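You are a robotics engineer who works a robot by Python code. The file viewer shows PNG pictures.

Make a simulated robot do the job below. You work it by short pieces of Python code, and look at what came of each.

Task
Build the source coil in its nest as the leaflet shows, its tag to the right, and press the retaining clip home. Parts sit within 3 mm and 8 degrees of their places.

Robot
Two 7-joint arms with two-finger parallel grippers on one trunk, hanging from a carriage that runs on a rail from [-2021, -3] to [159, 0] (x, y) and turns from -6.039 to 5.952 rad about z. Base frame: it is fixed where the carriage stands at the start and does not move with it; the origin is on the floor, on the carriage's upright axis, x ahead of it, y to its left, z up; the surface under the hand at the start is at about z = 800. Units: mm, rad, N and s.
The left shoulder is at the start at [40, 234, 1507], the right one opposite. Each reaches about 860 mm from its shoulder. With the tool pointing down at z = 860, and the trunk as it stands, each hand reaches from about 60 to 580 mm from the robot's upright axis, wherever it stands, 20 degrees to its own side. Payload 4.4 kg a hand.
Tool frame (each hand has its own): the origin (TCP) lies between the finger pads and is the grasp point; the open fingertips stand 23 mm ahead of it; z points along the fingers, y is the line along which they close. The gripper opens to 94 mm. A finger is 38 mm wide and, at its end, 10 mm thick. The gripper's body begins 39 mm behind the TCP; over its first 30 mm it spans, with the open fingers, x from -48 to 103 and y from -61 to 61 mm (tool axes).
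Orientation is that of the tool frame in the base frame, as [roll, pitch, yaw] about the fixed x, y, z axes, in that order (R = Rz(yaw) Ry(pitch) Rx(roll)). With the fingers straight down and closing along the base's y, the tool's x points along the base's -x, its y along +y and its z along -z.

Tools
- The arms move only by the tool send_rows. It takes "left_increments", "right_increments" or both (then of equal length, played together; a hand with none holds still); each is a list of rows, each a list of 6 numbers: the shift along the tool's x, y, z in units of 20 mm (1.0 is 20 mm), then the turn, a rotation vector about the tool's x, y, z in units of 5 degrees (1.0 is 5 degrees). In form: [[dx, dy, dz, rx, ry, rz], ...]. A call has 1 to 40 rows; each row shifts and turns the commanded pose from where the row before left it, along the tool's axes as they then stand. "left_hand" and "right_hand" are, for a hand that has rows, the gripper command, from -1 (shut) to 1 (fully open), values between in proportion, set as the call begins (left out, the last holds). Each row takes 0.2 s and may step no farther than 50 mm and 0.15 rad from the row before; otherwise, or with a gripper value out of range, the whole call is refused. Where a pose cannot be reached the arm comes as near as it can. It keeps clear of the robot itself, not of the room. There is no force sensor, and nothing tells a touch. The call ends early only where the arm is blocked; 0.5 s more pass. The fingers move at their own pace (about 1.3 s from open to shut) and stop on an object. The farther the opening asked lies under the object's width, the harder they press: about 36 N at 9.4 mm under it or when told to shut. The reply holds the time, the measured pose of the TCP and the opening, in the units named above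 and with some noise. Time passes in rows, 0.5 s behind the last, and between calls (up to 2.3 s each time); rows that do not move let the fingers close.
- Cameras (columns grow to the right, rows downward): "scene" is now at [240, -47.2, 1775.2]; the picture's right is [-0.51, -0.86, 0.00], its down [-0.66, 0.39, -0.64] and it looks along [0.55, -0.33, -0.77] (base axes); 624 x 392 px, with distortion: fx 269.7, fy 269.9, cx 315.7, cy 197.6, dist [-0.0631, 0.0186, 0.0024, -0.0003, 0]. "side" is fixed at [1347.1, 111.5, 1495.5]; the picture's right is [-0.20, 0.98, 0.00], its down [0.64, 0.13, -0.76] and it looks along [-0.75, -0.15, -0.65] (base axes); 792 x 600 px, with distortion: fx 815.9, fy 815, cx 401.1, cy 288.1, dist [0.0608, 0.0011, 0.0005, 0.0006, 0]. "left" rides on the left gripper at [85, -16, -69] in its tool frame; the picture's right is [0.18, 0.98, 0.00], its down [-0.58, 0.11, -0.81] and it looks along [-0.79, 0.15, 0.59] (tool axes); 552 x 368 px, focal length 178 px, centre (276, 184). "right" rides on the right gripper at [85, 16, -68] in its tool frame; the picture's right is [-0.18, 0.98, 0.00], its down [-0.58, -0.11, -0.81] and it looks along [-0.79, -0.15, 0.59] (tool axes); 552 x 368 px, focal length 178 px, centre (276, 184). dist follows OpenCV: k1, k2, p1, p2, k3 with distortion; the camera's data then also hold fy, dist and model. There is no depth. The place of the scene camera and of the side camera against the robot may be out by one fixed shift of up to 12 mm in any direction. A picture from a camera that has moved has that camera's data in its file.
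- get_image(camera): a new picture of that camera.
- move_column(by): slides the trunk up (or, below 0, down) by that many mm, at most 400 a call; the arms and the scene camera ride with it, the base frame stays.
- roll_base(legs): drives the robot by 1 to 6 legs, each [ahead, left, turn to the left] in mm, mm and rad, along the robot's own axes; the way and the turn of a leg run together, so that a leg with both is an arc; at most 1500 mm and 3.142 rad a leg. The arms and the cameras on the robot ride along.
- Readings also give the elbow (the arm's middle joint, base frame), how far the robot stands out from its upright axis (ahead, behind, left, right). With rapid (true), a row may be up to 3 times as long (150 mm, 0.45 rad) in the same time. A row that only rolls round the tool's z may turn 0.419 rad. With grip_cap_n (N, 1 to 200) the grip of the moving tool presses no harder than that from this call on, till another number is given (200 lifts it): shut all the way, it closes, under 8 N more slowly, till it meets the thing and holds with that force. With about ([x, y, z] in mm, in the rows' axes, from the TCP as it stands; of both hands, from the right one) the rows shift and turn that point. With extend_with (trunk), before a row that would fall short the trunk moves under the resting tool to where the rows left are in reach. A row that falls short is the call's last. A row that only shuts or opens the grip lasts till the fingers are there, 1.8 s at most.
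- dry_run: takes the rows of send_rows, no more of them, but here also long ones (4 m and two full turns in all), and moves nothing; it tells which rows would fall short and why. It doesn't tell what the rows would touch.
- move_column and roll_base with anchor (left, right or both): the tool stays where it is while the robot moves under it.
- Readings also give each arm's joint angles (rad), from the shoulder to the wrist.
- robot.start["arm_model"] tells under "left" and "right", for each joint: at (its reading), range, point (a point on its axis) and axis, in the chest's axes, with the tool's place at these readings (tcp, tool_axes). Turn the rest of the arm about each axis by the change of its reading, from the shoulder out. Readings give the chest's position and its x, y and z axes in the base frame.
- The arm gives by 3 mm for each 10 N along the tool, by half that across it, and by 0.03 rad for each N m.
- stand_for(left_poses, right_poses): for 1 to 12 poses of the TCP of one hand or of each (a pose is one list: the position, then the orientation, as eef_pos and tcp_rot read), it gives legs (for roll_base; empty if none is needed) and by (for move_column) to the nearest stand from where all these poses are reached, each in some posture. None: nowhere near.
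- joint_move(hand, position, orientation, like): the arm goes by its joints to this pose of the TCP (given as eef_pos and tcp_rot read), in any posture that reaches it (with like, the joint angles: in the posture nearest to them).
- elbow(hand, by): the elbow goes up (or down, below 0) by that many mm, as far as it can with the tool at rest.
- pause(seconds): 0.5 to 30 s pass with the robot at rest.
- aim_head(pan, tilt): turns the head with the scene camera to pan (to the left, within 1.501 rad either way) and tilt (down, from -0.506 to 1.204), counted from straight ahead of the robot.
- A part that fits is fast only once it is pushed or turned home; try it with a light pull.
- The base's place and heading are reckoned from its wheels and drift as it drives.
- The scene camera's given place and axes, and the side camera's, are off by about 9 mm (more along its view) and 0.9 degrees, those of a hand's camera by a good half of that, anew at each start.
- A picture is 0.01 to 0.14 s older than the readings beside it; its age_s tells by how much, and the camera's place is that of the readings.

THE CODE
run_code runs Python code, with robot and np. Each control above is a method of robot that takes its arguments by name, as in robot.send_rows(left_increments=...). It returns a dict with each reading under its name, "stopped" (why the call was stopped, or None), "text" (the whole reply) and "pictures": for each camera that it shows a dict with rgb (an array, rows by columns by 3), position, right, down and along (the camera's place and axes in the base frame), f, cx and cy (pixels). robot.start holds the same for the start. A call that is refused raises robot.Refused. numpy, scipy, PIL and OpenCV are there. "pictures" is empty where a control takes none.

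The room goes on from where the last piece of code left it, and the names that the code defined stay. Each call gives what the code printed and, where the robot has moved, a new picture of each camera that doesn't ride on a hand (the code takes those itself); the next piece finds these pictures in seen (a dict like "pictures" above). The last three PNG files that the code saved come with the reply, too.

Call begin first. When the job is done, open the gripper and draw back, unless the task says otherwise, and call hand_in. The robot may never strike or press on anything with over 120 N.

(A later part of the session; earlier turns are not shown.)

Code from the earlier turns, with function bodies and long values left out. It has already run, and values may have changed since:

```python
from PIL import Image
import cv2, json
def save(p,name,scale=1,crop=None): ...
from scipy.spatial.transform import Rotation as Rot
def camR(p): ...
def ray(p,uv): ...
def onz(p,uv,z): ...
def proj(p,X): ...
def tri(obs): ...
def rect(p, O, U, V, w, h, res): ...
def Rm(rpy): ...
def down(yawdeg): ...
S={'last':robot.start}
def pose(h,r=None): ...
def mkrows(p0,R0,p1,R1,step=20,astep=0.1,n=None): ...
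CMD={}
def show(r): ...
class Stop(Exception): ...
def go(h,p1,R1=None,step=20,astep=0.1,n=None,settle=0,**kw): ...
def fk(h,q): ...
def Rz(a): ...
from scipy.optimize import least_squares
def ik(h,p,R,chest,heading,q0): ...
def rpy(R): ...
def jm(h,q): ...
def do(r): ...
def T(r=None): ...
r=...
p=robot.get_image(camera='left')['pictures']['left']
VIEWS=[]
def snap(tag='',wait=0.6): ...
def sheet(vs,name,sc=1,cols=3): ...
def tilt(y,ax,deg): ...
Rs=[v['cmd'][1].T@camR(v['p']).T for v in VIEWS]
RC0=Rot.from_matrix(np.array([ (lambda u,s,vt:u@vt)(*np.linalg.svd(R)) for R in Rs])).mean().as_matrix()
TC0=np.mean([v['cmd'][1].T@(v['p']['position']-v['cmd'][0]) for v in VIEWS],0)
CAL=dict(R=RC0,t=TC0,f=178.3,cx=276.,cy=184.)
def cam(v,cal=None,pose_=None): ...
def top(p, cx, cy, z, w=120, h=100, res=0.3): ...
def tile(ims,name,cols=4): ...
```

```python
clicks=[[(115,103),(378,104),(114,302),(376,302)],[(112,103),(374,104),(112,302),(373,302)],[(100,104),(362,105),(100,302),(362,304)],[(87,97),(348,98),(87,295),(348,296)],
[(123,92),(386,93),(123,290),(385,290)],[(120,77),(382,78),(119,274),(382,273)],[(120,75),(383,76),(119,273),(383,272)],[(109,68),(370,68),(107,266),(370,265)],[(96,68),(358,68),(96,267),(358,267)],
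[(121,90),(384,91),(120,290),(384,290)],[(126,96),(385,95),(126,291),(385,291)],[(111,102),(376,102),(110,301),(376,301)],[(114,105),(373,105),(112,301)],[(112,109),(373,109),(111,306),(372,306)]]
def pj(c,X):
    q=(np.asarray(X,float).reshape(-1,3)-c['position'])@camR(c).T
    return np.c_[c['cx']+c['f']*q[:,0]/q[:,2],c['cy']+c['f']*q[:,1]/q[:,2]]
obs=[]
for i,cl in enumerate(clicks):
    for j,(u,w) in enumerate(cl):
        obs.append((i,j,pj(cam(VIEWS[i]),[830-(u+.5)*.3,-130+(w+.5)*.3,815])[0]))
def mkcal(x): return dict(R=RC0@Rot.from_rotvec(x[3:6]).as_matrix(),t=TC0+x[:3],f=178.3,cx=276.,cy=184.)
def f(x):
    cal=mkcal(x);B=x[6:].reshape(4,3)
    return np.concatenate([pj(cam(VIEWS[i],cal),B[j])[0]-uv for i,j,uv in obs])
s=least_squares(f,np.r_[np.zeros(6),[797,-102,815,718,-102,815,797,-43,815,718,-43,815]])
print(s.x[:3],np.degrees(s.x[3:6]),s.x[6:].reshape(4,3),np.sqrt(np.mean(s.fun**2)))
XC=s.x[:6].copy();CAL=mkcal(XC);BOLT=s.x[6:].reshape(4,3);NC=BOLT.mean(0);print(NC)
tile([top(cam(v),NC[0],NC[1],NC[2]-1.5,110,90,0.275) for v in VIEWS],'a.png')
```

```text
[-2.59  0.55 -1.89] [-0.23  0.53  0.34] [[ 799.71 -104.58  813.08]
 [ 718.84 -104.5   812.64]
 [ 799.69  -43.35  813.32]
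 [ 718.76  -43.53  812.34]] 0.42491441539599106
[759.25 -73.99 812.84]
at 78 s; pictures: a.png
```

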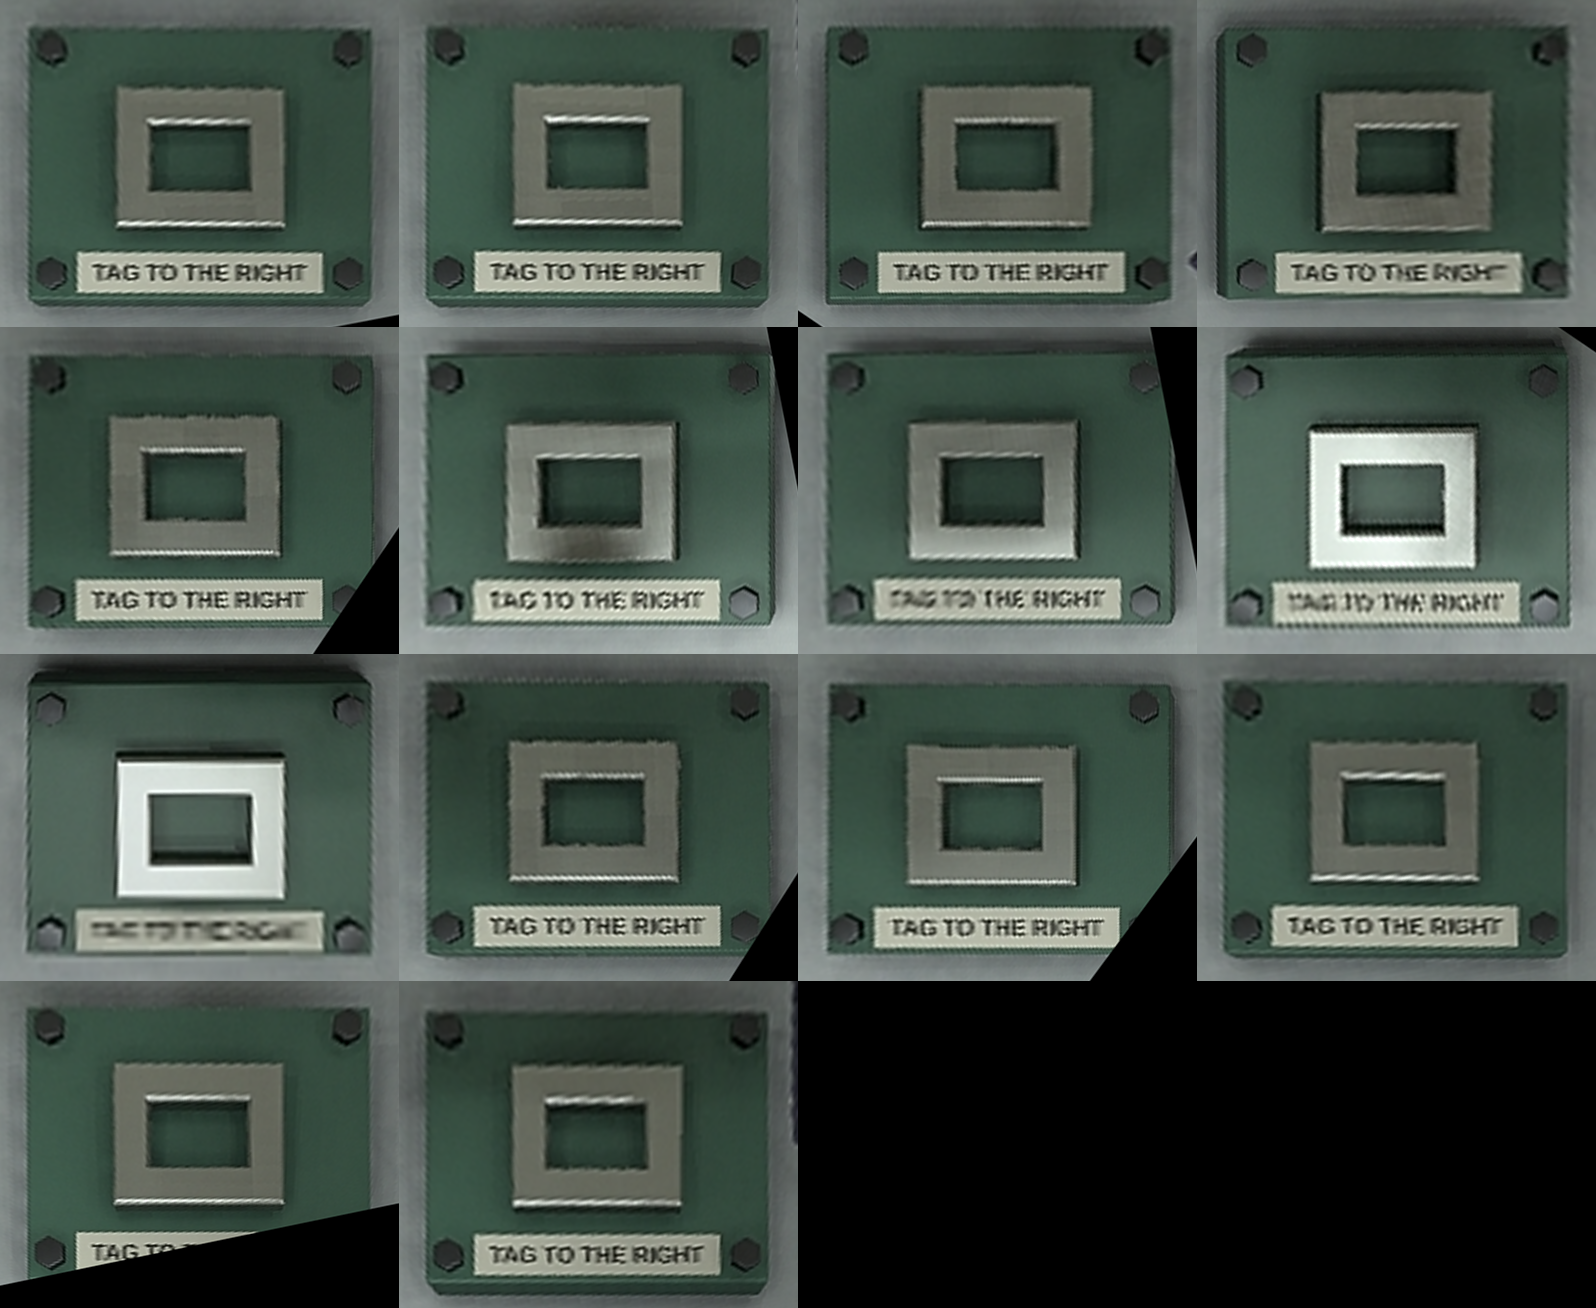

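```python
from scipy.ndimage import map_coordinates, gaussian_filter1d
def chan(rgb,kind):
    a=rgb.astype(np.float32)
    if kind=='gray': return a@np.array([.3,.59,.11],np.float32)
    if kind=='r': return a[...,0]
    if kind=='g': return a[...,1]
    if kind=='red': return a[...,0]-0.5*(a[...,1]+a[...,2])
    if kind=='yel': return 0.5*(a[...,0]+a[...,1])-a[...,2]
def find_edge(c,A,B,out,pol,kind='gray',rng=2.5,nchunk=3,trim=0.12,minc=6):
    # 3D segment A-B, out = 3D outward direction, pol=+1 if brighter outward; returns [(s,uv)]
    A=np.array(A,float);B=np.array(B,float);im=chan(c['rgb'],kind);res=[]
    ab=pj(c,[A,B]);t=ab[1]-ab[0];L=np.linalg.norm(t);t/=L;n=np.array([-t[1],t[0]])
    m=pj(c,[(A+B)/2,(A+B)/2+np.array(out)*0.5])
    if (m[1]-m[0])@n<0:n=-n
    ds=np.arange(-rng-2,rng+2.01,0.1)
    ed=np.linspace(trim,1-trim,nchunk+1)
    for k in range(nchunk):
        ss=np.linspace(ed[k],ed[k+1],max(4,int(2*L/nchunk)))
        uv=pj(c,A+ss[:,None]*(B-A))
        if uv.min()<5 or uv[:,0].max()>im.shape[1]-6 or uv[:,1].max()>im.shape[0]-6: continue
        pts=uv[:,None,:]+ds[None,:,None]*n
        pr=map_coordinates(im,[pts[...,1],pts[...,0]],order=1).mean(0)
        g=(pol if pol else 1)*gaussian_filter1d(pr,4,order=1,mode='nearest')*10
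        if not pol:g=abs(g)
        ok=abs(ds)<=rng;i=np.argmax(np.where(ok,g,-1e9))
        if g[i]<minc or abs(ds[i])>rng-0.15: continue
        w=np.clip(g-0.5*g[i],0,None)*(abs(ds-ds[i])<1.2)
        res.append(uv.mean(0)+n*(w@ds/w.sum()))
    return res
def linedist(c,A,B,uv):
    ab=pj(c,[A,B]);t=ab[1]-ab[0];t/=np.linalg.norm(t)
    return (np.array(uv).reshape(-1,2)-ab[0])@np.array([-t[1],t[0]])
def rect_sides(cx,cy,yaw,a,b,z):
    R=Rz(yaw);o=np.array([cx,cy,z]);P_=[o+R@np.array([sx*a,sy*b,0]) for sx,sy in ((1,-1),(1,1),(-1,1),(-1,-1))]
    N=[R@np.array(n,float) for n in ((1,0,0),(0,1,0),(-1,0,0),(0,-1,0))]
    return [(P_[i],P_[(i+1)%4],N[i]) for i in range(4)]
def nest_edges(x):
    x0,y0,yaw,a,b,z0,z1,c_,d,z2,e,f_,lx,ly,lb=x
    E={}
    for nm,args in dict(pt=(x0,y0,yaw,a,b,z1),pb=(x0,y0,yaw,a,b,z0),rim=(x0,y0,yaw,c_,d,z2),poc=(x0,y0,yaw,e,f_,z2),lab=(x0-np.sin(yaw)*ly,y0+np.cos(yaw)*ly,yaw,lx,lb,z1)).items():
        for k,s_ in enumerate(rect_sides(*args)):E[nm,k]=s_
    return E
def nest_obs(c,x,rng=2.5):
    E=nest_edges(x);O=[]
    for (nm,k),(A,B,n) in E.items():
        facing=(c['position']-A)@n>0
        if nm=='pt' and not facing: pol=1
        elif nm=='pb' and facing: pol=1
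        elif nm=='rim' and not facing: pol=-1
        elif nm=='poc' and facing: pol=1
        elif nm=='lab': pol=-1
        else: continue
        uv=find_edge(c,A,B,n,pol,'r',rng,nchunk=1 if (nm=='lab' and k%2==0) else 3)
        if uv:O.append(((nm,k),np.array(uv)))
    return O
XN=np.array([759.25,-74,0,47,37.3,800,811,23,19,815,14,9.5,34,30.5,5.5])
def dpose(v,d):
    p,R=v['cmd'];return p+d[:3],Rot.from_rotvec(d[3:]).as_matrix()@R
nv=len(VIEWS);D=np.zeros((nv,6))
for it in range(3):
    OB=[nest_obs(cam(v,CAL,dpose(v,D[i])),XN) for i,v in enumerate(VIEWS)]
    def f(x):
        cal=mkcal(x[:6]);E=nest_edges(x[6:21]);d=x[21:].reshape(nv,6);r=[]
        for i,O in enumerate(OB):
            c=cam(VIEWS[i],cal,dpose(VIEWS[i],d[i]))
            r+=[linedist(c,*E[k][:2],uv)/0.25 for k,uv in O]
        return np.concatenate(r+[(d/np.array([.3,.3,.3,.0015,.0015,.0015])).ravel(),x[:3]/4,x[3:6]/0.01])
    s=least_squares(f,np.r_[XC,XN,D.ravel()],loss='soft_l1',x_scale='jac')
    XC=s.x[:6];XN=s.x[6:21];D=s.x[21:].reshape(nv,6);CAL=mkcal(XC)
    print(XC[:3],np.degrees(XC[3:]),XN,np.degrees(XN[2]),'rms',0.25*np.sqrt(np.mean(s.fun[:-nv*6-6]**2)))
print(np.c_[D[:,:3],1000*D[:,3:]])
print('sd',np.sqrt(np.diag(np.linalg.inv(s.jac.T@s.jac)))[:21])
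```

```text
[-2.09  1.66 -2.21] [-0.26  0.19  0.09] [759.26 -74.12  -0.    47.19  37.39 801.45 811.72  22.42  18.51 815.54  13.72   9.2   33.76  30.18   5.52] -0.044194423404006346 rms 0.2512987286372613
[-2.04  1.65 -2.22] [-0.27  0.19  0.09] [759.25 -74.09  -0.    47.21  37.4  801.51 811.69  22.44  18.52 815.5   13.71   9.2   33.77  30.18   5.52] -0.05076293211997757 rms 0.22820584578630523
[-1.98  1.64 -2.22] [-0.28  0.19  0.1 ] [759.25 -74.06  -0.    47.23  37.41 801.57 811.67  22.44  18.52 815.48  13.72   9.2   33.77  30.19   5.52] -0.047774461501529204 rms 0.19529822527047808
[[ 0.35 -0.06  0.13 -0.24 -0.3   0.55]
 [-0.19  0.07  0.06  0.26  0.93  0.8 ]
 [ 0.5  -0.06 -0.43 -0.75 -0.45 -0.41]
 [ 0.18 -0.03 -0.1  -0.42  0.11 -0.44]
 [ 0.08 -0.1   0.08 -0.24 -0.43 -0.43]
 [-0.1   0.04  0.01  0.26  0.44  0.23]
 [ 0.29  0.55 -0.09  0.76 -0.27  0.15]
 [ 0.2   0.02 -0.25 -0.64  0.01 -0.12]
 [-0.2  -0.03 -0.4  -1.38  0.68 -0.09]
 [-0.17  0.06  0.08 -0.17 -0.04 -0.05]
 [ 0.04 -0.28  0.64 -0.37 -0.28  0.23]
 [-0.2   0.08  0.07  0.05  0.45  0.27]
 [-0.19  0.13  0.02  0.22  0.62 -0.53]
 [-0.35 -0.23  0.19 -0.84  0.39 -0.21]]
sd [0.82 0.56 0.84 0.   0.   0.   0.16 0.14 0.01 0.42 0.33 1.27 1.17 0.21 0.18 1.15 0.14 0.1  0.3  0.27 0.05]
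at 78 s; pictures: none, as the robot has not moved
```

```python
plan=[('washer',(657,-93,865),90),('washer',(657,-93,865),180),('washer',(657,-93,850),120),('washer',(657,-93,865),40),
('core',(803,-150,885),60),('core',(803,-150,885),110),('core',(803,-150,885),180),
('coil',(875,-48,875),180),('coil',(875,-48,875),110),('coil',(875,-48,875),40),
('clip',(815,23,860),40),('clip',(815,23,850),105),('clip',(815,23,860),190),('cal',(760,-60,990),135),('cal',(760,-20,960),90)]
n0=len(VIEWS)
for tag,pos,y in plan:
    p0=CMD['left'][0]
    if np.linalg.norm(p0[:2]-np.array(pos[:2]))>20:
        zz=max(890,p0[2],pos[2]) if tag!='cal' else p0[2]
        go('left',[p0[0],p0[1],max(890,p0[2])],step=15)
        go('left',[pos[0],pos[1],max(890,pos[2])],down(y),step=18,astep=0.12)
    go('left',pos,down(y),step=15,astep=0.14); snap(tag,1.0)
sheet(VIEWS[n0:n0+9],'a.png');sheet(VIEWS[n0+9:],'b.png')
```

```text
14 washer meas-cmd [-0.7  0.2 -0.1] [-3.   -2.59 -0.79] cam in cmd [ 86.9 -15.4 -67.3] cam in meas [ 86.49 -14.59 -67.7 ] w 93.8 elb [550.6, 215.6, 1013.8]
15 washer meas-cmd [-0.8  0.   0.1] [-0.6   6.    2.59] cam in cmd [ 84.2 -15.6 -67.8] cam in meas [ 83.84 -15.42 -67.19] w 93.8 elb [444.6, 144.8, 954.4]
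16 washer meas-cmd [ 0.7 -0.7 -0.1] [-0.3   0.51  4.6 ] cam in cmd [ 85.19 -16.75 -67.7 ] cam in meas [ 86.22 -16.65 -67.79] w 93.8 elb [515.0, 198.1, 986.6]
17 washer meas-cmd [ 0.5 -1.  -0.5] [ 1.48 -2.68  1.87] cam in cmd [ 84.29 -15.04 -67.8 ] cam in meas [ 84.78 -15.93 -68.06] w 93.8 elb [599.1, 227.8, 1052.4]
18 core meas-cmd [ 0.7  0.5 -0.5] [-0.8  -1.38  0.8 ] cam in cmd [ 86.14 -15.21 -67.3 ] cam in meas [ 85.37 -15.39 -67.82] w 93.8 elb [636.6, 126.8, 1060.9]
19 core meas-cmd [ 1.1 -1.5  0.1] [-1.14  0.21  0.14] cam in cmd [ 86.59 -14.24 -68.1 ] cam in meas [ 88.31 -14.79 -68.08] w 93.8 elb [612.6, 115.6, 1035.5]
20 core meas-cmd [ 1.2 -1.3  0.4] [-2.59 -1.    3.59] cam in cmd [ 84.1 -16.1 -66.9] cam in meas [ 85.29 -14.67 -66.55] w 93.8 elb [569.6, 77.6, 1008.6]
21 coil meas-cmd [ 0.3  0.7 -0.3] [-2.59 -1.    3.59] cam in cmd [ 83.7 -14.2 -67.8] cam in meas [ 83.98 -14.77 -68.15] w 93.8 elb [600.2, 127.9, 1028.9]
22 coil meas-cmd [0.5 2.1 0.3] [ 1.23 -3.37  2.14] cam in cmd [ 86.33 -14.98 -67.1 ] cam in meas [ 84.56 -15.74 -66.86] w 93.8 elb [626.1, 163.5, 1060.8]
23 coil meas-cmd [-0.5  0.8 -0.2] [ 1.35 -4.09  0.87] cam in cmd [ 85.32 -16.27 -67.7 ] cam in meas [ 85.47 -15.15 -67.58] w 93.8 elb [651.1, 184.3, 1089.1]
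24 clip meas-cmd [ 0.8 -0.3 -1.3] [ 1.35 -4.09  0.87] cam in cmd [ 84.95 -15.52 -67.4 ] cam in meas [ 84.82 -16.09 -68.39] w 93.8 elb [619.7, 277.8, 1098.4]
25 clip meas-cmd [1.2 0.8 0.5] [-4.02 -0.47  2.4 ] cam in cmd [ 85.89 -15.7  -67.2 ] cam in meas [ 85.2  -16.91 -67.03] w 93.8 elb [588.1, 254.5, 1053.4]
26 clip meas-cmd [-0.1  0.2 -1.2] [-1.57 -0.28  4.06] cam in cmd [ 85.32 -15.11 -67.7 ] cam in meas [ 85.32 -15.09 -68.88] w 93.8 elb [537.7, 195.6, 999.1]
27 cal meas-cmd [-0.5  0.   0.1] [4.66 1.   1.8 ] cam in cmd [ 85.14 -14.57 -68.4 ] cam in meas [ 85.08 -13.88 -68.  ] w 93.8 elb [642.3, 239.4, 1101.3]
28 cal meas-cmd [0.  0.7 0.4] [-2.    1.59 -0.8 ] cam in cmd [ 85.4 -14.5 -67.7] cam in meas [ 84.55 -14.67 -67.45] w 93.8 elb [645.4, 284.7, 1143.0]
at 132 s; pictures: scene, side, a.png, b.png
```

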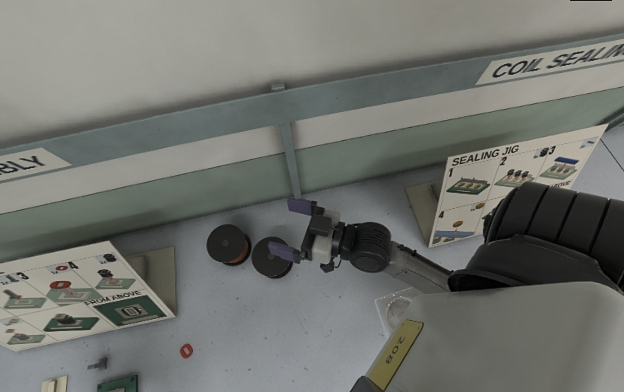

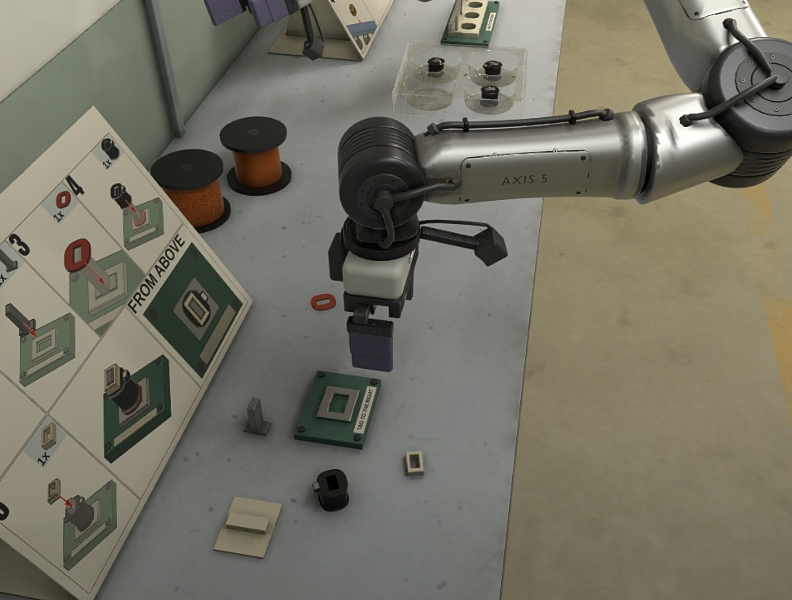

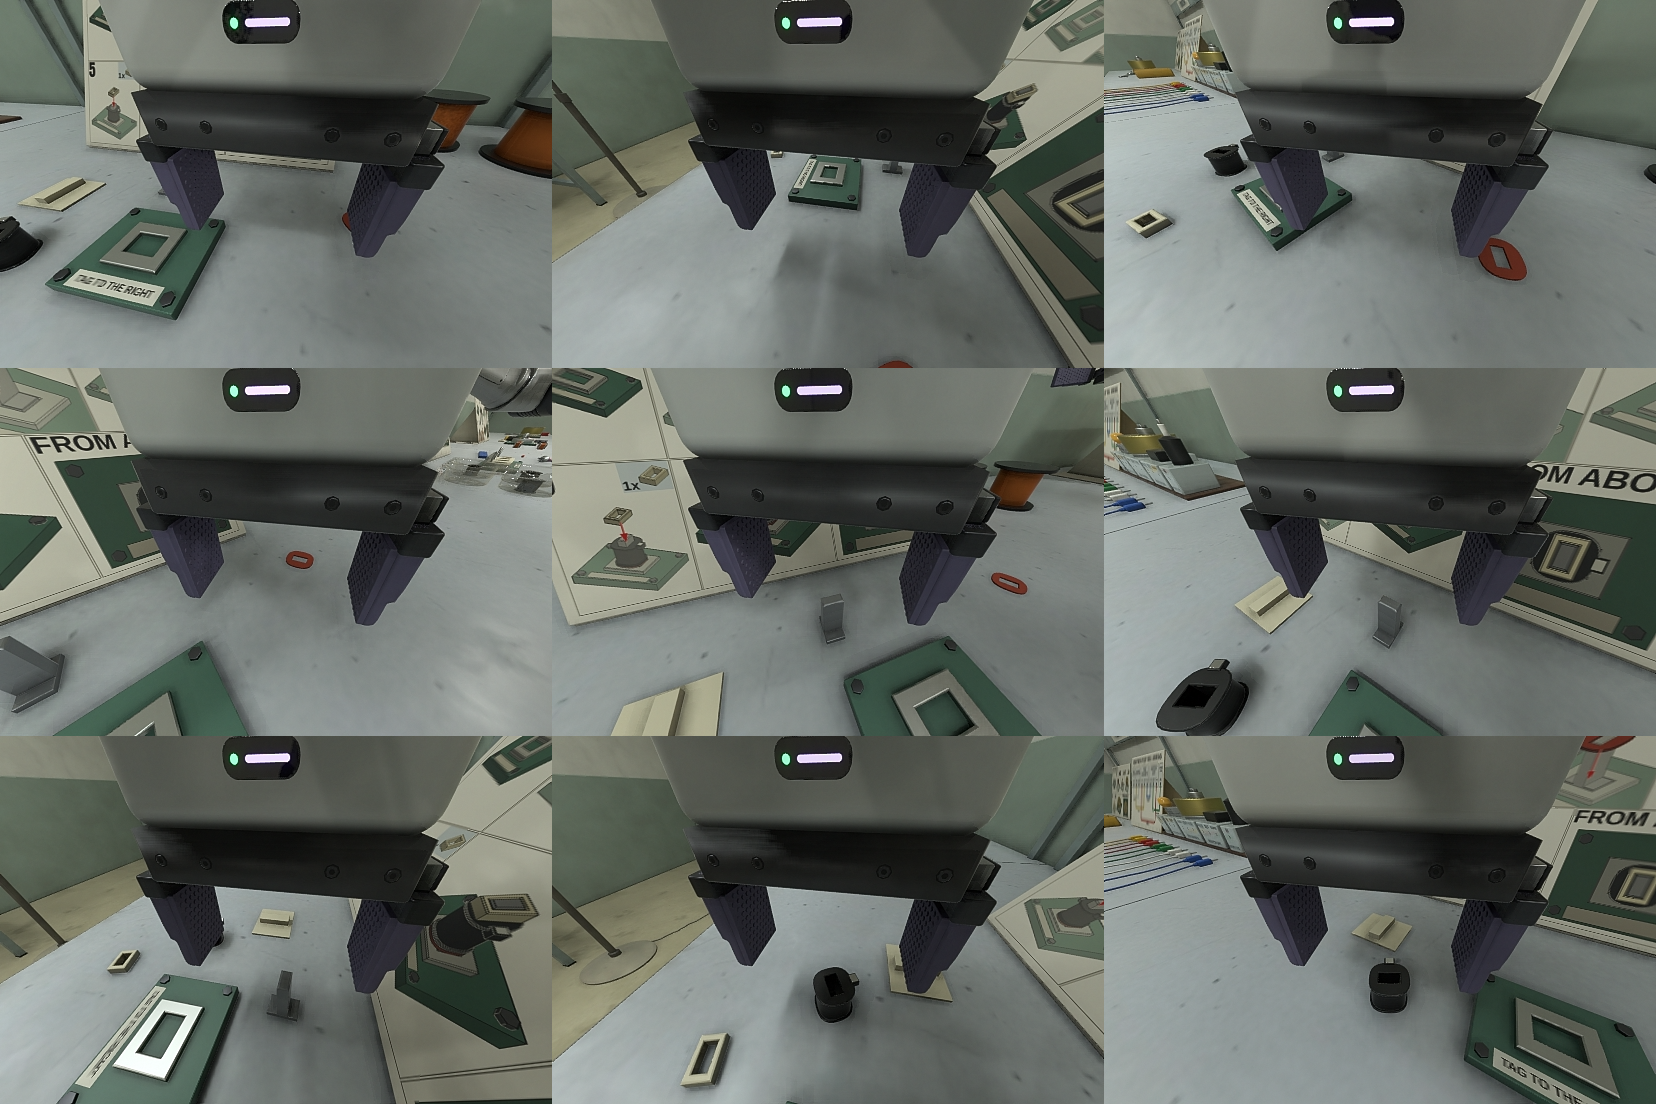

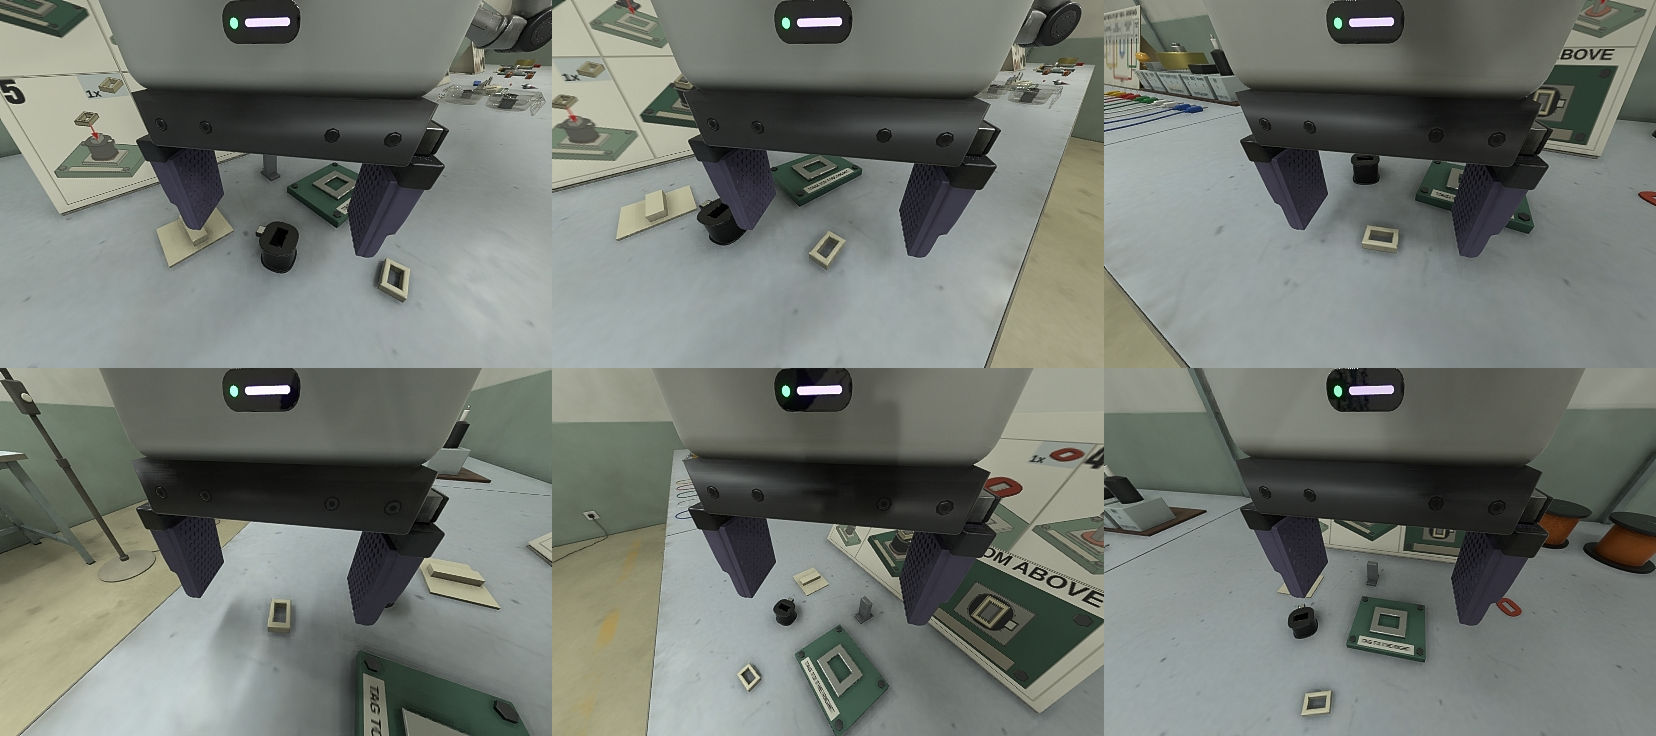

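```python
poly=np.array([(96,0),(484,0),(440,85),(453,125),(449,170),(439,193),(428,195),(403,239),(378,263),(350,261),(342,210),(355,171),(221,157),(229,199),(202,235),(186,235),(165,207),(145,166),(132,142),(127,88)])
MASK=np.zeros((368,552),np.uint8);cv2.fillPoly(MASK,[poly],1);MASK=MASK[::-1,::-1].copy()
def vis(uv,mask=None):
    uv=np.array(uv).reshape(-1,2);m=MASK if mask is None else mask
    return m[np.clip(uv[:,1].round().astype(int),0,367),np.clip(uv[:,0].round().astype(int),0,551)]==0
def nest_obs(c,x,rng=2.5,use=('pt','pb','rim','poc','lab')):
    E=nest_edges(x);O=[]
    for (nm,k),(A,B,n) in E.items():
        if nm not in use: continue
        if min((A-c['position'])@c['along'],(B-c['position'])@c['along'])<20: continue
        facing=(c['position']-A)@n>0
        if nm=='pt' and not facing: pol=1
        elif nm=='pb' and facing: pol=1
        elif nm=='rim' and not facing: pol=-1
        elif nm=='poc' and facing: pol=1
        elif nm=='lab': pol=-1
        else: continue
        uv=find_edge(c,A,B,n,pol,'r',rng,nchunk=1 if (nm=='lab' and k%2==0) else 3)
        if uv:
            uv=np.array(uv);uv=uv[vis(uv,c.get('mask'))]
            if len(uv):O.append(((nm,k),uv))
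    return O
nv=len(VIEWS);D=np.r_[D,np.zeros((nv-len(D),6))]
for it in range(3):
    OB=[nest_obs(cam(v,CAL,dpose(v,D[i])),XN) for i,v in enumerate(VIEWS)]
    def f(x):
        cal=mkcal(x[:6]);E=nest_edges(x[6:21]);d=x[21:].reshape(nv,6);r=[]
        for i,O in enumerate(OB):
            c=cam(VIEWS[i],cal,dpose(VIEWS[i],d[i]))
            r+=[linedist(c,*E[k][:2],uv)/0.2 for k,uv in O]
        return np.concatenate(r+[(d/np.array([.3,.3,.3,.001,.001,.001])).ravel(),x[:3]/4,x[3:6]/0.01])
    s=least_squares(f,np.r_[XC,XN,D.ravel()],loss='soft_l1',x_scale='jac',max_nfev=12)
    XC=s.x[:6];XN=s.x[6:21];D=s.x[21:].reshape(nv,6);CAL=mkcal(XC)
    print(XC[:3],np.degrees(XC[3:]),XN,np.degrees(XN[2]),'rms',0.2*np.sqrt(np.mean(s.fun[:-nv*6-6]**2)))
print(np.c_[np.arange(nv),D[:,:3],1000*D[:,3:]])
print('sd',np.sqrt(np.diag(np.linalg.inv(s.jac.T@s.jac)))[:21])
for i,v in enumerate(VIEWS): v['true']=dpose(v,D[i])
print('washer',onz(cam(VIEWS[16]),(551-398,367-259),802),onz(cam(VIEWS[17]),(551-300,367-192),802))
def crop(c,X,half=30,sc=6):
    uv=pj(c,X)[0]
    M=np.array([[-1/sc,0,uv[0]+half],[0,-1/sc,uv[1]+half]])
    return cv2.warpAffine(c['rgb'],M,(2*half*sc,2*half*sc),flags=cv2.INTER_CUBIC|cv2.WARP_INVERSE_MAP)
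def gam(im,g=0.6): return (255*(im/255.)**g).astype(np.uint8)
tile([crop(cam(VIEWS[i]),(803,-153,820),33) for i in (1,3,7,17,18,19,20,4)],'a.png')
tile([gam(crop(cam(VIEWS[i]),(875,-48,815),33)) for i in (1,19,21,22,23,24,7,0)],'b.png')
tile([crop(cam(VIEWS[i]),(815,23,805),25,8) for i in (4,21,23,24,25,26,16,28)],'c.png')
```

```text
[-1.9   1.69 -2.36] [-0.24  0.18  0.1 ] [759.21 -74.1   -0.    47.34  37.51 801.36 811.4   22.45  18.48 815.44  13.75   9.27  33.87  30.26   5.55] -0.058059894203673516 rms 0.19391172856130107
[-1.68  1.86 -2.6 ] [-0.18  0.14  0.12] [759.11 -74.08  -0.    47.49  37.62 801.08 811.1   22.53  18.54 815.15  13.77   9.29  33.97  30.34   5.56] -0.1053096942391407 rms 0.1941915455866567
[-1.72  2.03 -2.47] [-0.15  0.09  0.11] [759.13 -74.05  -0.    47.48  37.62 800.9  810.92  22.53  18.54 814.97  13.77   9.28  33.96  30.33   5.56] -0.1262516668345136 rms 0.1946699266002037
[[ 0.    0.22 -0.23  0.3  -0.35 -0.01  0.39]
 [ 1.   -0.43 -0.01  0.07 -0.01  0.61  0.6 ]
 [ 2.    0.28 -0.06 -0.39 -0.53 -0.19 -0.33]
 [ 3.    0.01  0.04 -0.04 -0.2   0.32 -0.38]
 [ 4.    0.02 -0.3   0.11 -0.21 -0.22 -0.16]
 [ 5.   -0.08 -0.15  0.09 -0.01  0.29  0.26]
 [ 6.    0.45  0.46  0.02  0.31 -0.12  0.23]
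 [ 7.    0.34 -0.02 -0.28 -0.46  0.05 -0.07]
 [ 8.   -0.16 -0.09 -0.32 -0.78  0.26  0.1 ]
 [ 9.   -0.23 -0.05  0.2  -0.21 -0.04  0.07]
 [10.   -0.05 -0.57  0.66 -0.17 -0.09  0.06]
 [11.   -0.43 -0.05  0.15 -0.15  0.29  0.14]
 [12.   -0.46  0.03  0.04 -0.03  0.49 -0.21]
 [13.   -0.57 -0.23  0.2  -0.62  0.14 -0.22]
 [14.    0.27  0.26  0.08 -0.26 -1.26 -0.14]
 [15.   -0.24  0.14 -0.3   0.08  0.22  0.11]
 [16.   -0.12  0.06 -0.04 -0.14  0.09  0.18]
 [17.    0.6  -0.04  0.06 -0.07 -0.23 -0.08]
 [18.    0.11 -0.32  0.03 -0.17  0.01 -0.18]
 [19.   -0.03  0.   -0.01 -0.01  0.02  0.02]
 [20.    0.52  0.7   0.02 -0.32  0.21  0.14]
 [21.   -0.    0.    0.    0.   -0.   -0.  ]
 [22.    0.16  0.26 -0.4  -0.16 -0.2  -0.22]
 [23.    0.13  0.27 -0.4   0.13 -0.7  -0.18]
 [24.   -0.14 -0.25 -0.03 -0.01 -0.21 -0.1 ]
 [25.    0.25 -0.01  0.22 -0.16 -0.12  0.03]
 [26.    0.2  -0.01  0.43 -0.46 -0.2   0.38]
 [27.   -1.02  0.64 -0.42  0.88  0.54 -0.1 ]
 [28.   -0.14  0.09 -0.17  0.05  0.17 -0.28]]
sd [0.22 0.21 0.69 0.   0.   0.   0.11 0.1  0.   0.07 0.06 0.71 0.7  0.05 0.06 0.7  0.05 0.05 0.06 0.05 0.02]
washer [ 583.08 -137.55  802.  ] [ 585.94 -137.15  802.  ]
at 132 s; pictures: a.png, b.png, c.png
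```

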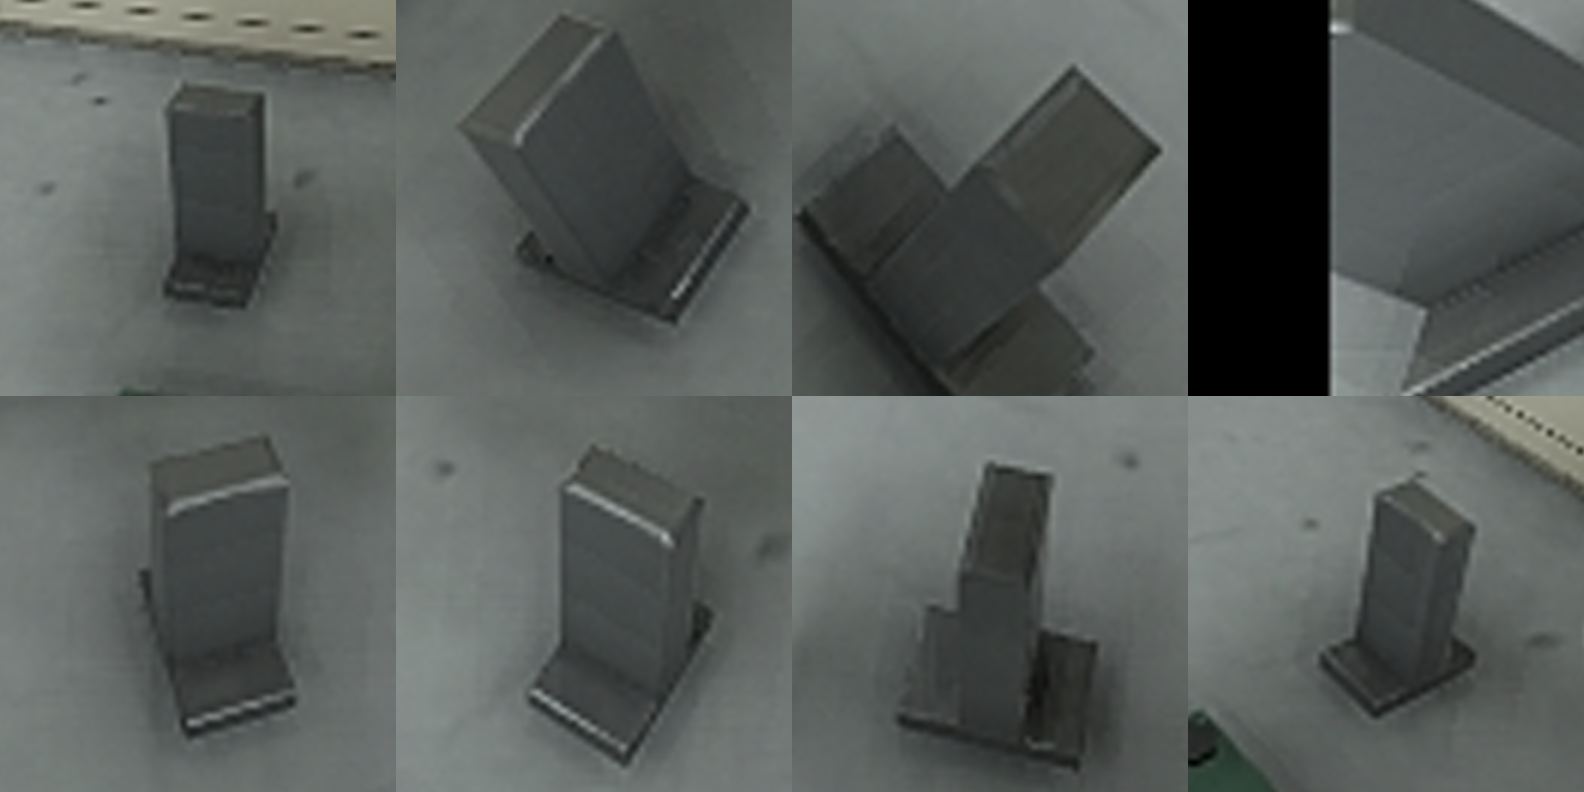

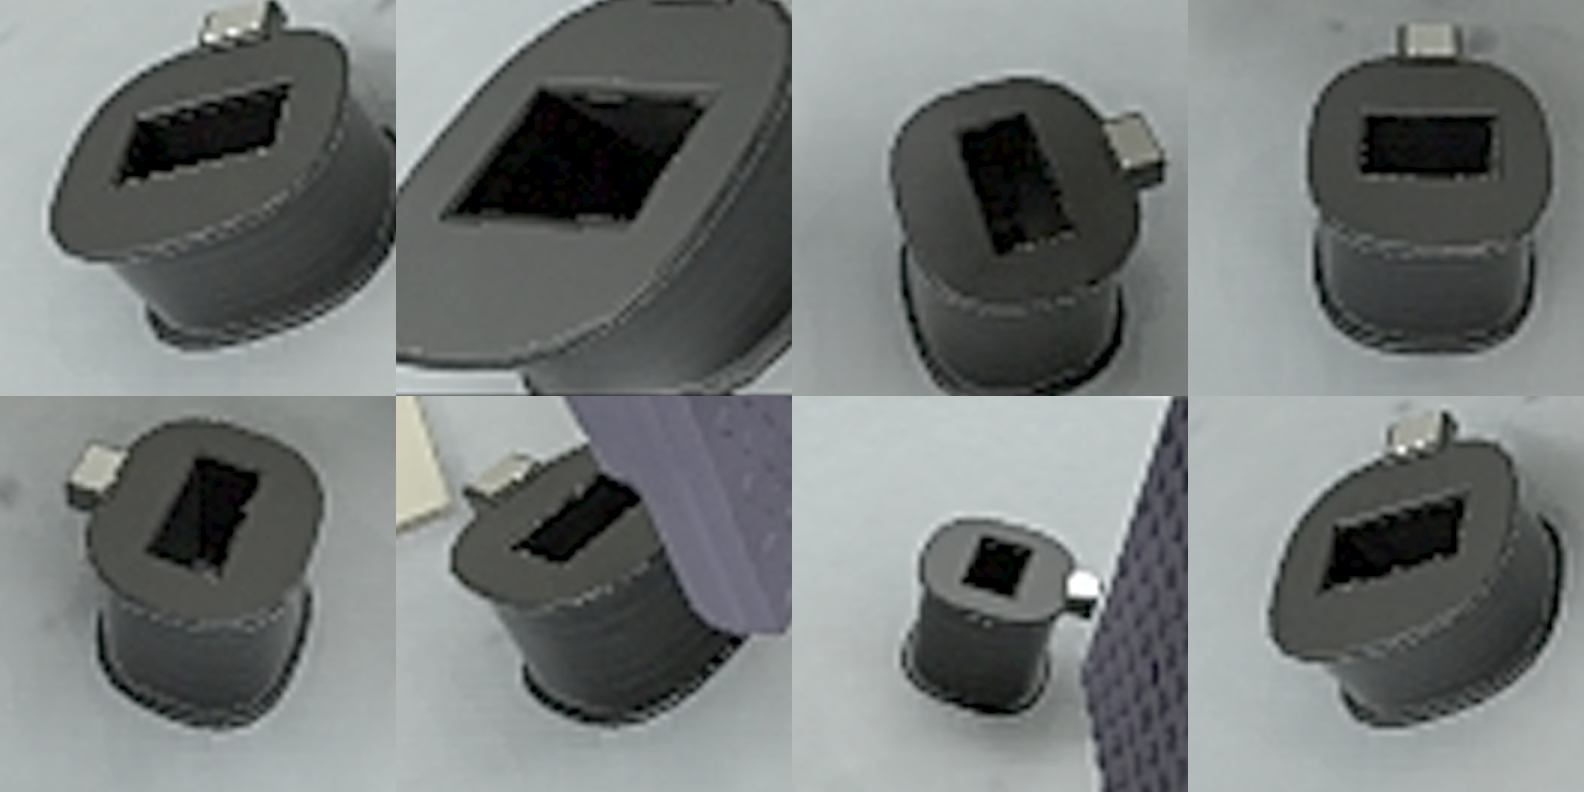

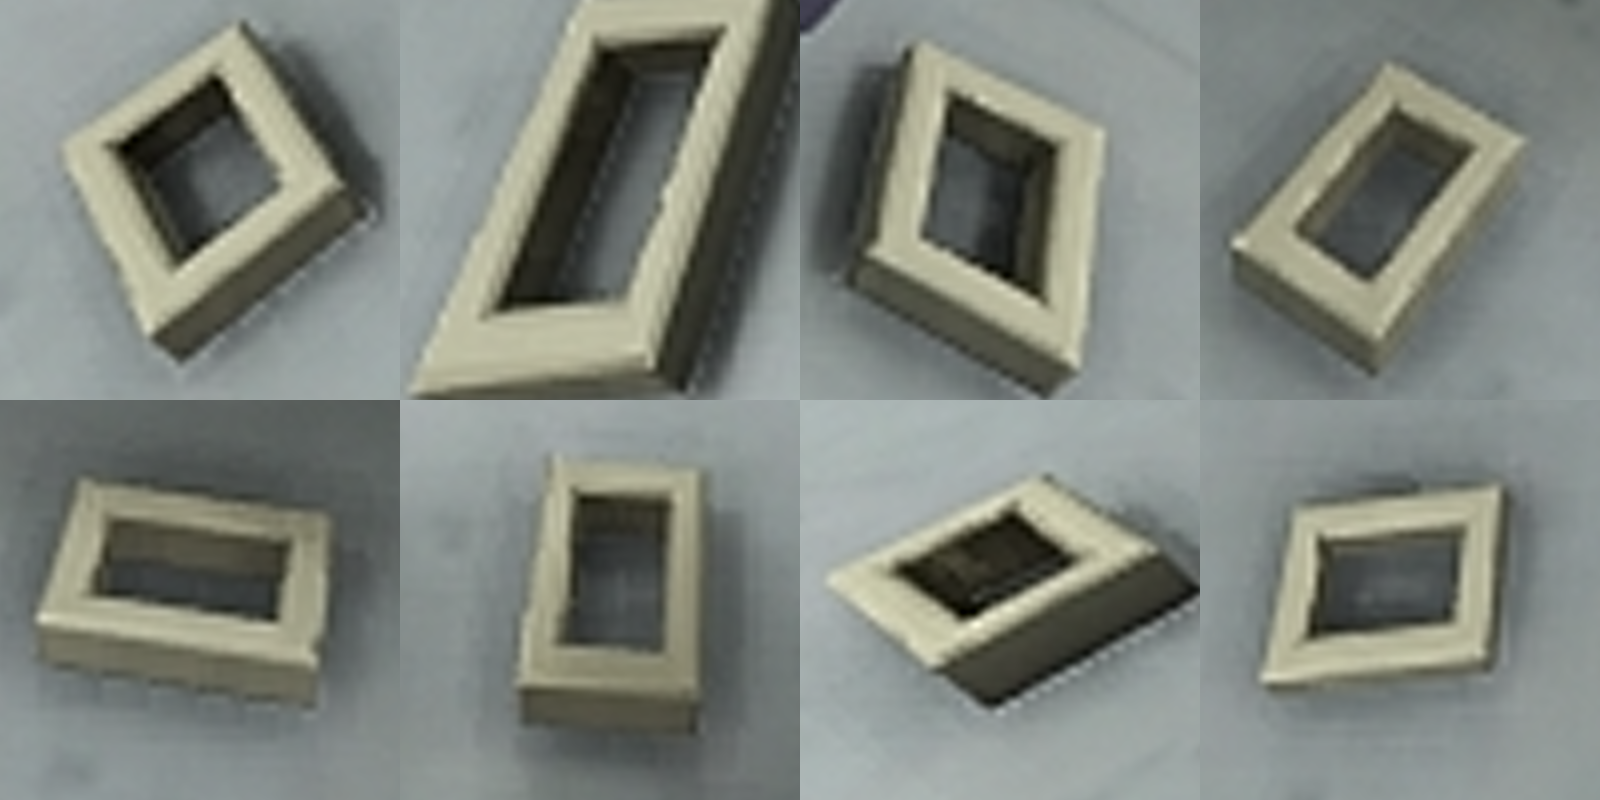

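```python
def unc(c,X,half,sc,px): return pj(c,X)[0]+half-np.array(px,float)/sc
def fitpts(items,x0):
    # items: (cam, (sx,sy), uv) ; x = cx,cy,yaw,a,b,z
    def f(x): return np.concatenate([pj(c,np.array([x[0],x[1],x[5]])+Rz(x[2])@np.array([sg[0]*x[3],sg[1]*x[4],0]))[0]-uv for c,sg,uv in items])
    s=least_squares(f,x0);print(s.x,np.degrees(s.x[2]),np.sqrt(np.mean(s.fun**2)));return s.x
def mk(X,half,sc,d): return [(cam(VIEWS[i]),sg,unc(cam(VIEWS[i]),X,half,sc,px)) for i,L in d.items() for sg,px in L]
xcore=fitpts(mk((803,-153,820),33,6,{3:[((1,-1),(63,126)),((-1,-1),(169,15)),((-1,1),(216,28)),((1,1),(124,147))],7:[((1,1),(281,65)),((1,-1),(370,150)),((-1,-1),(268,255)),((-1,1),(195,170))],18:[((1,-1),(150,69)),((-1,-1),(268,42)),((-1,1),(290,85)),((1,1),(170,118))]}),[803,-153,0,8,4,840])
xcoil=fitpts(mk((875,-48,815),33,6,{22:[((1,-1),(175,116)),((-1,-1),(308,116)),((-1,1),(310,177)),((1,1),(171,177))],21:[((1,1),(167,124)),((1,-1),(238,110)),((-1,-1),(282,235)),((-1,1),(206,257))],1:[((1,-1),(135,120)),((-1,-1),(293,84)),((-1,1),(280,147)),((1,1),(115,188))]}),[875,-48,0.4,9,5,830])
xclip=fitpts(mk((815,23,805),25,8,{26:[((1,1),(152,55)),((1,-1),(305,65)),((-1,-1),(298,290)),((-1,1),(120,282))],25:[((1,-1),(80,80)),((-1,-1),(330,112)),((-1,1),(318,262)),((1,1),(38,218))],24:[((-1,-1),(188,62)),((-1,1),(328,138)),((1,1),(180,338)),((1,-1),(32,243))]}),[815,23,0.2,13,9,808])
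def overlay(c,X,segs,half=30,sc=6,g=1.0):
    im=np.ascontiguousarray(gam(crop(c,X,half,sc),g));uv0=pj(c,X)[0]
    for sg in segs:
        ab=(uv0+half-pj(c,[sg[0],sg[1]]))*sc
        col=sg[3] if len(sg)>3 else (255,255,0)
        cv2.line(im,tuple((ab[0]*16).round().astype(int)),tuple((ab[1]*16).round().astype(int)),col,1,cv2.LINE_AA,4)
    return im
def box_sil(c,cx,cy,yaw,a,b,z0,z1):
    # silhouette edges of an upright box: key -> (A,B,out)
    t=rect_sides(cx,cy,yaw,a,b,z1);bt=rect_sides(cx,cy,yaw,a,b,z0);E={}
    fc=[(c['position']-t[k][0])@t[k][2]>0 for k in range(4)]
    for k in range(4):
        if fc[k]:E['b',k]=bt[k]
        else:E['t',k]=t[k]
        if fc[k]!=fc[k-1]:
            A,B=bt[k][0],t[k][0];v=A-c['position'];o=np.cross(v,[0,0,1.]);o/=np.linalg.norm(o)
            if o@(A-np.array([cx,cy,z0]))<0:o=-o
            E['v',k]=(A,B,o)
    return E
def box_all(cx,cy,yaw,a,b,z0,z1):
    t=rect_sides(cx,cy,yaw,a,b,z1);bt=rect_sides(cx,cy,yaw,a,b,z0);E={}
    for k in range(4):E['t',k]=t[k];E['b',k]=bt[k];E['v',k]=(bt[k][0],t[k][0],t[k][2])
    return E
def fit_edges(cams,edgef,obsf,x0,free=None,its=3,prior=None,rng=(2.0,1.5,1.2)):
    x=np.array(x0,float);free=list(range(len(x))) if free is None else free
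    for it in range(its):
        OB=[obsf(c,x,rng[min(it,len(rng)-1)]) for c in cams]
        def f(y):
            xx=x.copy();xx[free]=y;E=edgef(xx)
            r=[linedist(c,*E[k][:2],uv) for c,O in zip(cams,OB) for k,uv in O]
            if prior is not None:r.append(0.2*(y-np.array(x0)[free])/np.array(prior))
            return np.concatenate(r)
        s=least_squares(f,x[free],loss='soft_l1',f_scale=0.25,x_scale='jac');x[free]=s.x
    sd=0.25*np.sqrt(np.diag(np.linalg.pinv(s.jac.T@s.jac)))
    print('fit',x,'yaw',round(np.degrees(x[2]),2),'n',len(s.fun),'rms %.2f'%np.sqrt(np.mean(s.fun**2)),'sd',sd)
    return x
def add(O,c,key,A,B,n,pol,kind,rng,**kw):
    uv=find_edge(c,A,B,n,pol,kind,rng,**kw)
    if uv:
        uv=np.array(uv);uv=uv[vis(uv,c.get('mask'))]
        if len(uv):O.append((key,uv))
def core_edges(x):
    cx,cy,yaw,a,b,zt,fa,fb,z0,zf=x
    E={('p',)+k:v for k,v in box_all(cx,cy,yaw,a,b,zf,zt).items()}
    E.update({('f',)+k:v for k,v in box_all(cx,cy,yaw,fa,fb,z0,zf).items()});return E
def core_obs(c,x,rng):
    cx,cy,yaw,a,b,zt,fa,fb,z0,zf=x;O=[]
    for k,(A,B,n) in box_sil(c,cx,cy,yaw,a,b,zf+15,zt).items():
        if k[0]!='b': add(O,c,('p',)+k,A,B,n,1,'gray',rng,nchunk=2,minc=4)
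    for k,(A,B,n) in box_sil(c,cx,cy,yaw,fa,fb,z0,zf).items():
        if k[0]=='b': add(O,c,('f',)+k,A,B,n,1,'gray',rng,nchunk=2,minc=4)
    return O
cs=[cam(VIEWS[i]) for i in (1,3,7,8,18,19,20,4)]
XCORE=fit_edges(cs,core_edges,core_obs,list(xcore)+[8.5,13,800.9,804.5],free=[0,1,2,3,4,5,6,7])
tile([overlay(c,(XCORE[0],XCORE[1],820),core_edges(XCORE).values(),33) for c in cs],'a.png')
```

```text
[ 799.55 -154.88   -0.04    8.06    3.96  842.11] -2.0745483777143656 0.48863164565182193
[870.96 -51.48   0.48   9.1    4.69 825.91] 27.724177233529662 0.5470911467796826
[816.8   22.16   0.28  12.84   8.33 808.29] 15.958677182499121 0.4987766973800542
fit [ 799.49 -155.04   -0.06    8.06    4.29  842.09    8.09   12.15  800.9   804.5 ] yaw -3.26 n 80 rms 0.37 sd [0.06 0.09 0.01 0.08 0.09 0.14 0.09 0.13]
at 132 s; pictures: a.png
```

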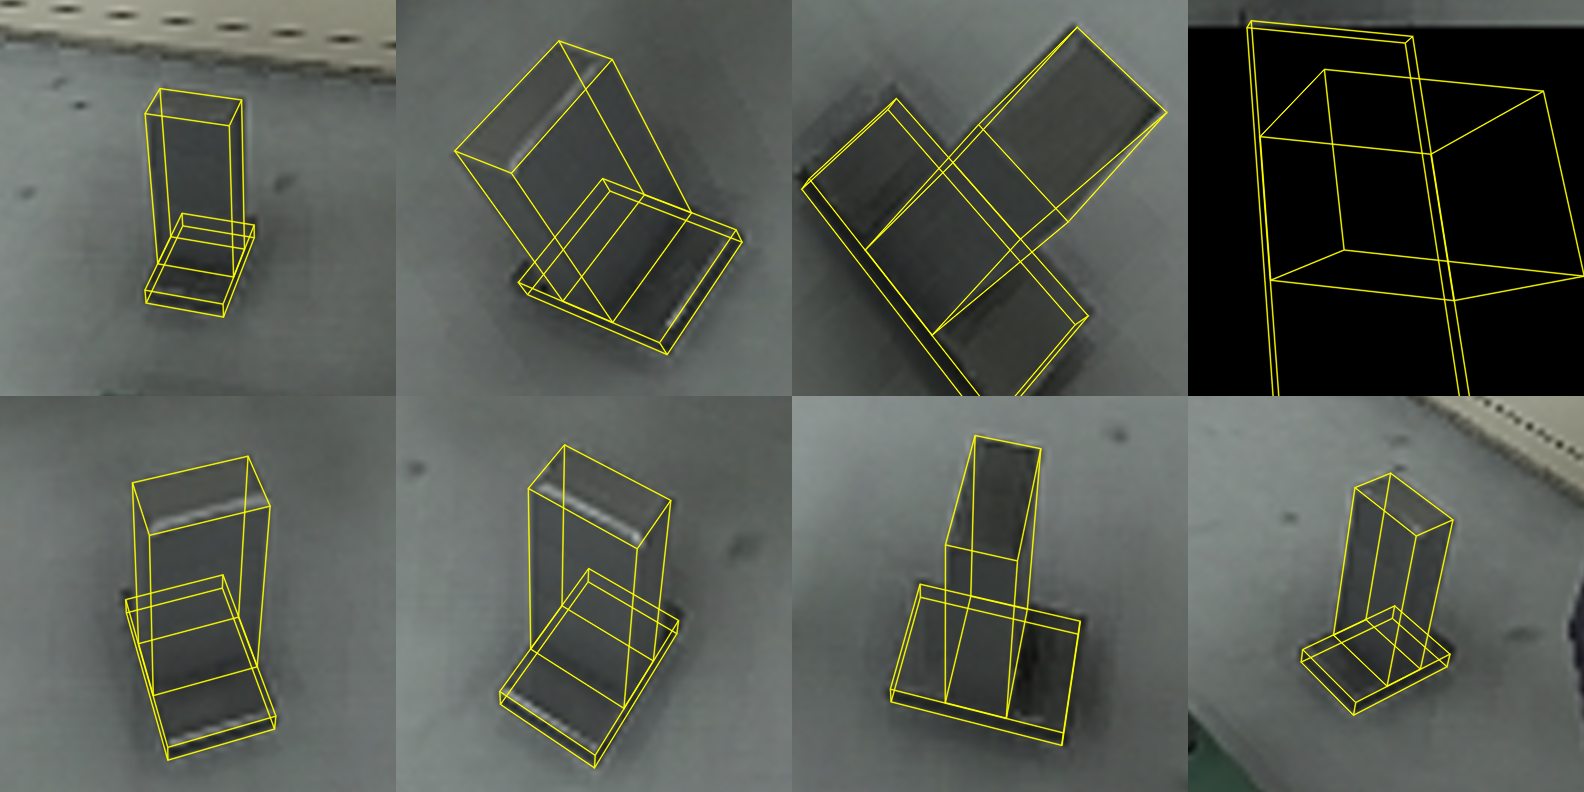

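```python
def clip_edges(x):
    cx,cy,yaw,a,b,zt,ha,hb,h=x
    E={('o',)+k:v for k,v in box_all(cx,cy,yaw,a,b,zt-h,zt).items()}
    for k,s_ in enumerate(rect_sides(cx,cy,yaw,ha,hb,zt)):E['h',k]=s_
    return E
def clip_obs(c,x,rng):
    E=clip_edges(x);O=[]
    for k in range(4):
        A,B,n=E['o','t',k];facing=(c['position']-A)@n>0
        if facing: add(O,c,('o','b',k),*E['o','b',k],-1,'yel',rng,nchunk=2,minc=2)
        else: add(O,c,('o','t',k),A,B,n,-1,'gray',rng,nchunk=2)
        A,B,n=E['h',k];facing=(c['position']-A)@n>0
        if facing: add(O,c,('h',k),A,B,n,1,'gray',rng,nchunk=2)
    return O
cs=[cam(VIEWS[i]) for i in (4,21,23,24,25,26,16,28)]
XCLIP=fit_edges(cs,clip_edges,clip_obs,list(xclip)+[8.7,4.7,7.3])
tile([overlay(c,(XCLIP[0],XCLIP[1],805),clip_edges(XCLIP).values(),25,8) for c in cs],'a.png')
def hole_edges(x):
    return {k:s_ for k,s_ in enumerate(rect_sides(*x[:6]))}
def hole_obs(c,x,rng):
    O=[]
    for k,(A,B,n) in hole_edges(x).items(): add(O,c,k,A,B,n,1,'gray',rng,nchunk=2,minc=3)
    return O
cs=[cam(VIEWS[i]) for i in (1,19,21,22,23,0,7,5)]
XCOIL=fit_edges(cs,hole_edges,hole_obs,xcoil)
tile([gam(top(c,XCOIL[0],XCOIL[1],XCOIL[5],50,50,0.125)) for c in cs],'b.png')
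cs=[cam(VIEWS[i]) for i in (0,1,3,8)]
tile([top(c,654,-93,803,50,50,0.125) for c in cs]+[top(cam(VIEWS[i]),584,-137,803,50,50,0.125) for i in (16,17,18,28)],'c.png')
```

```text
fit [816.77  22.02   0.28  12.65   8.11 808.16   8.94   4.96   7.1 ] yaw 15.88 n 94 rms 0.33 sd [0.04 0.04 0.01 0.09 0.05 0.12 0.09 0.07 0.25]
fit [871.06 -51.13   0.49   8.9    4.97 826.35] yaw 27.87 n 64 rms 0.38 sd [0.08 0.06 0.01 0.06 0.06 0.1 ]
at 132 s; pictures: a.png, b.png, c.png
```

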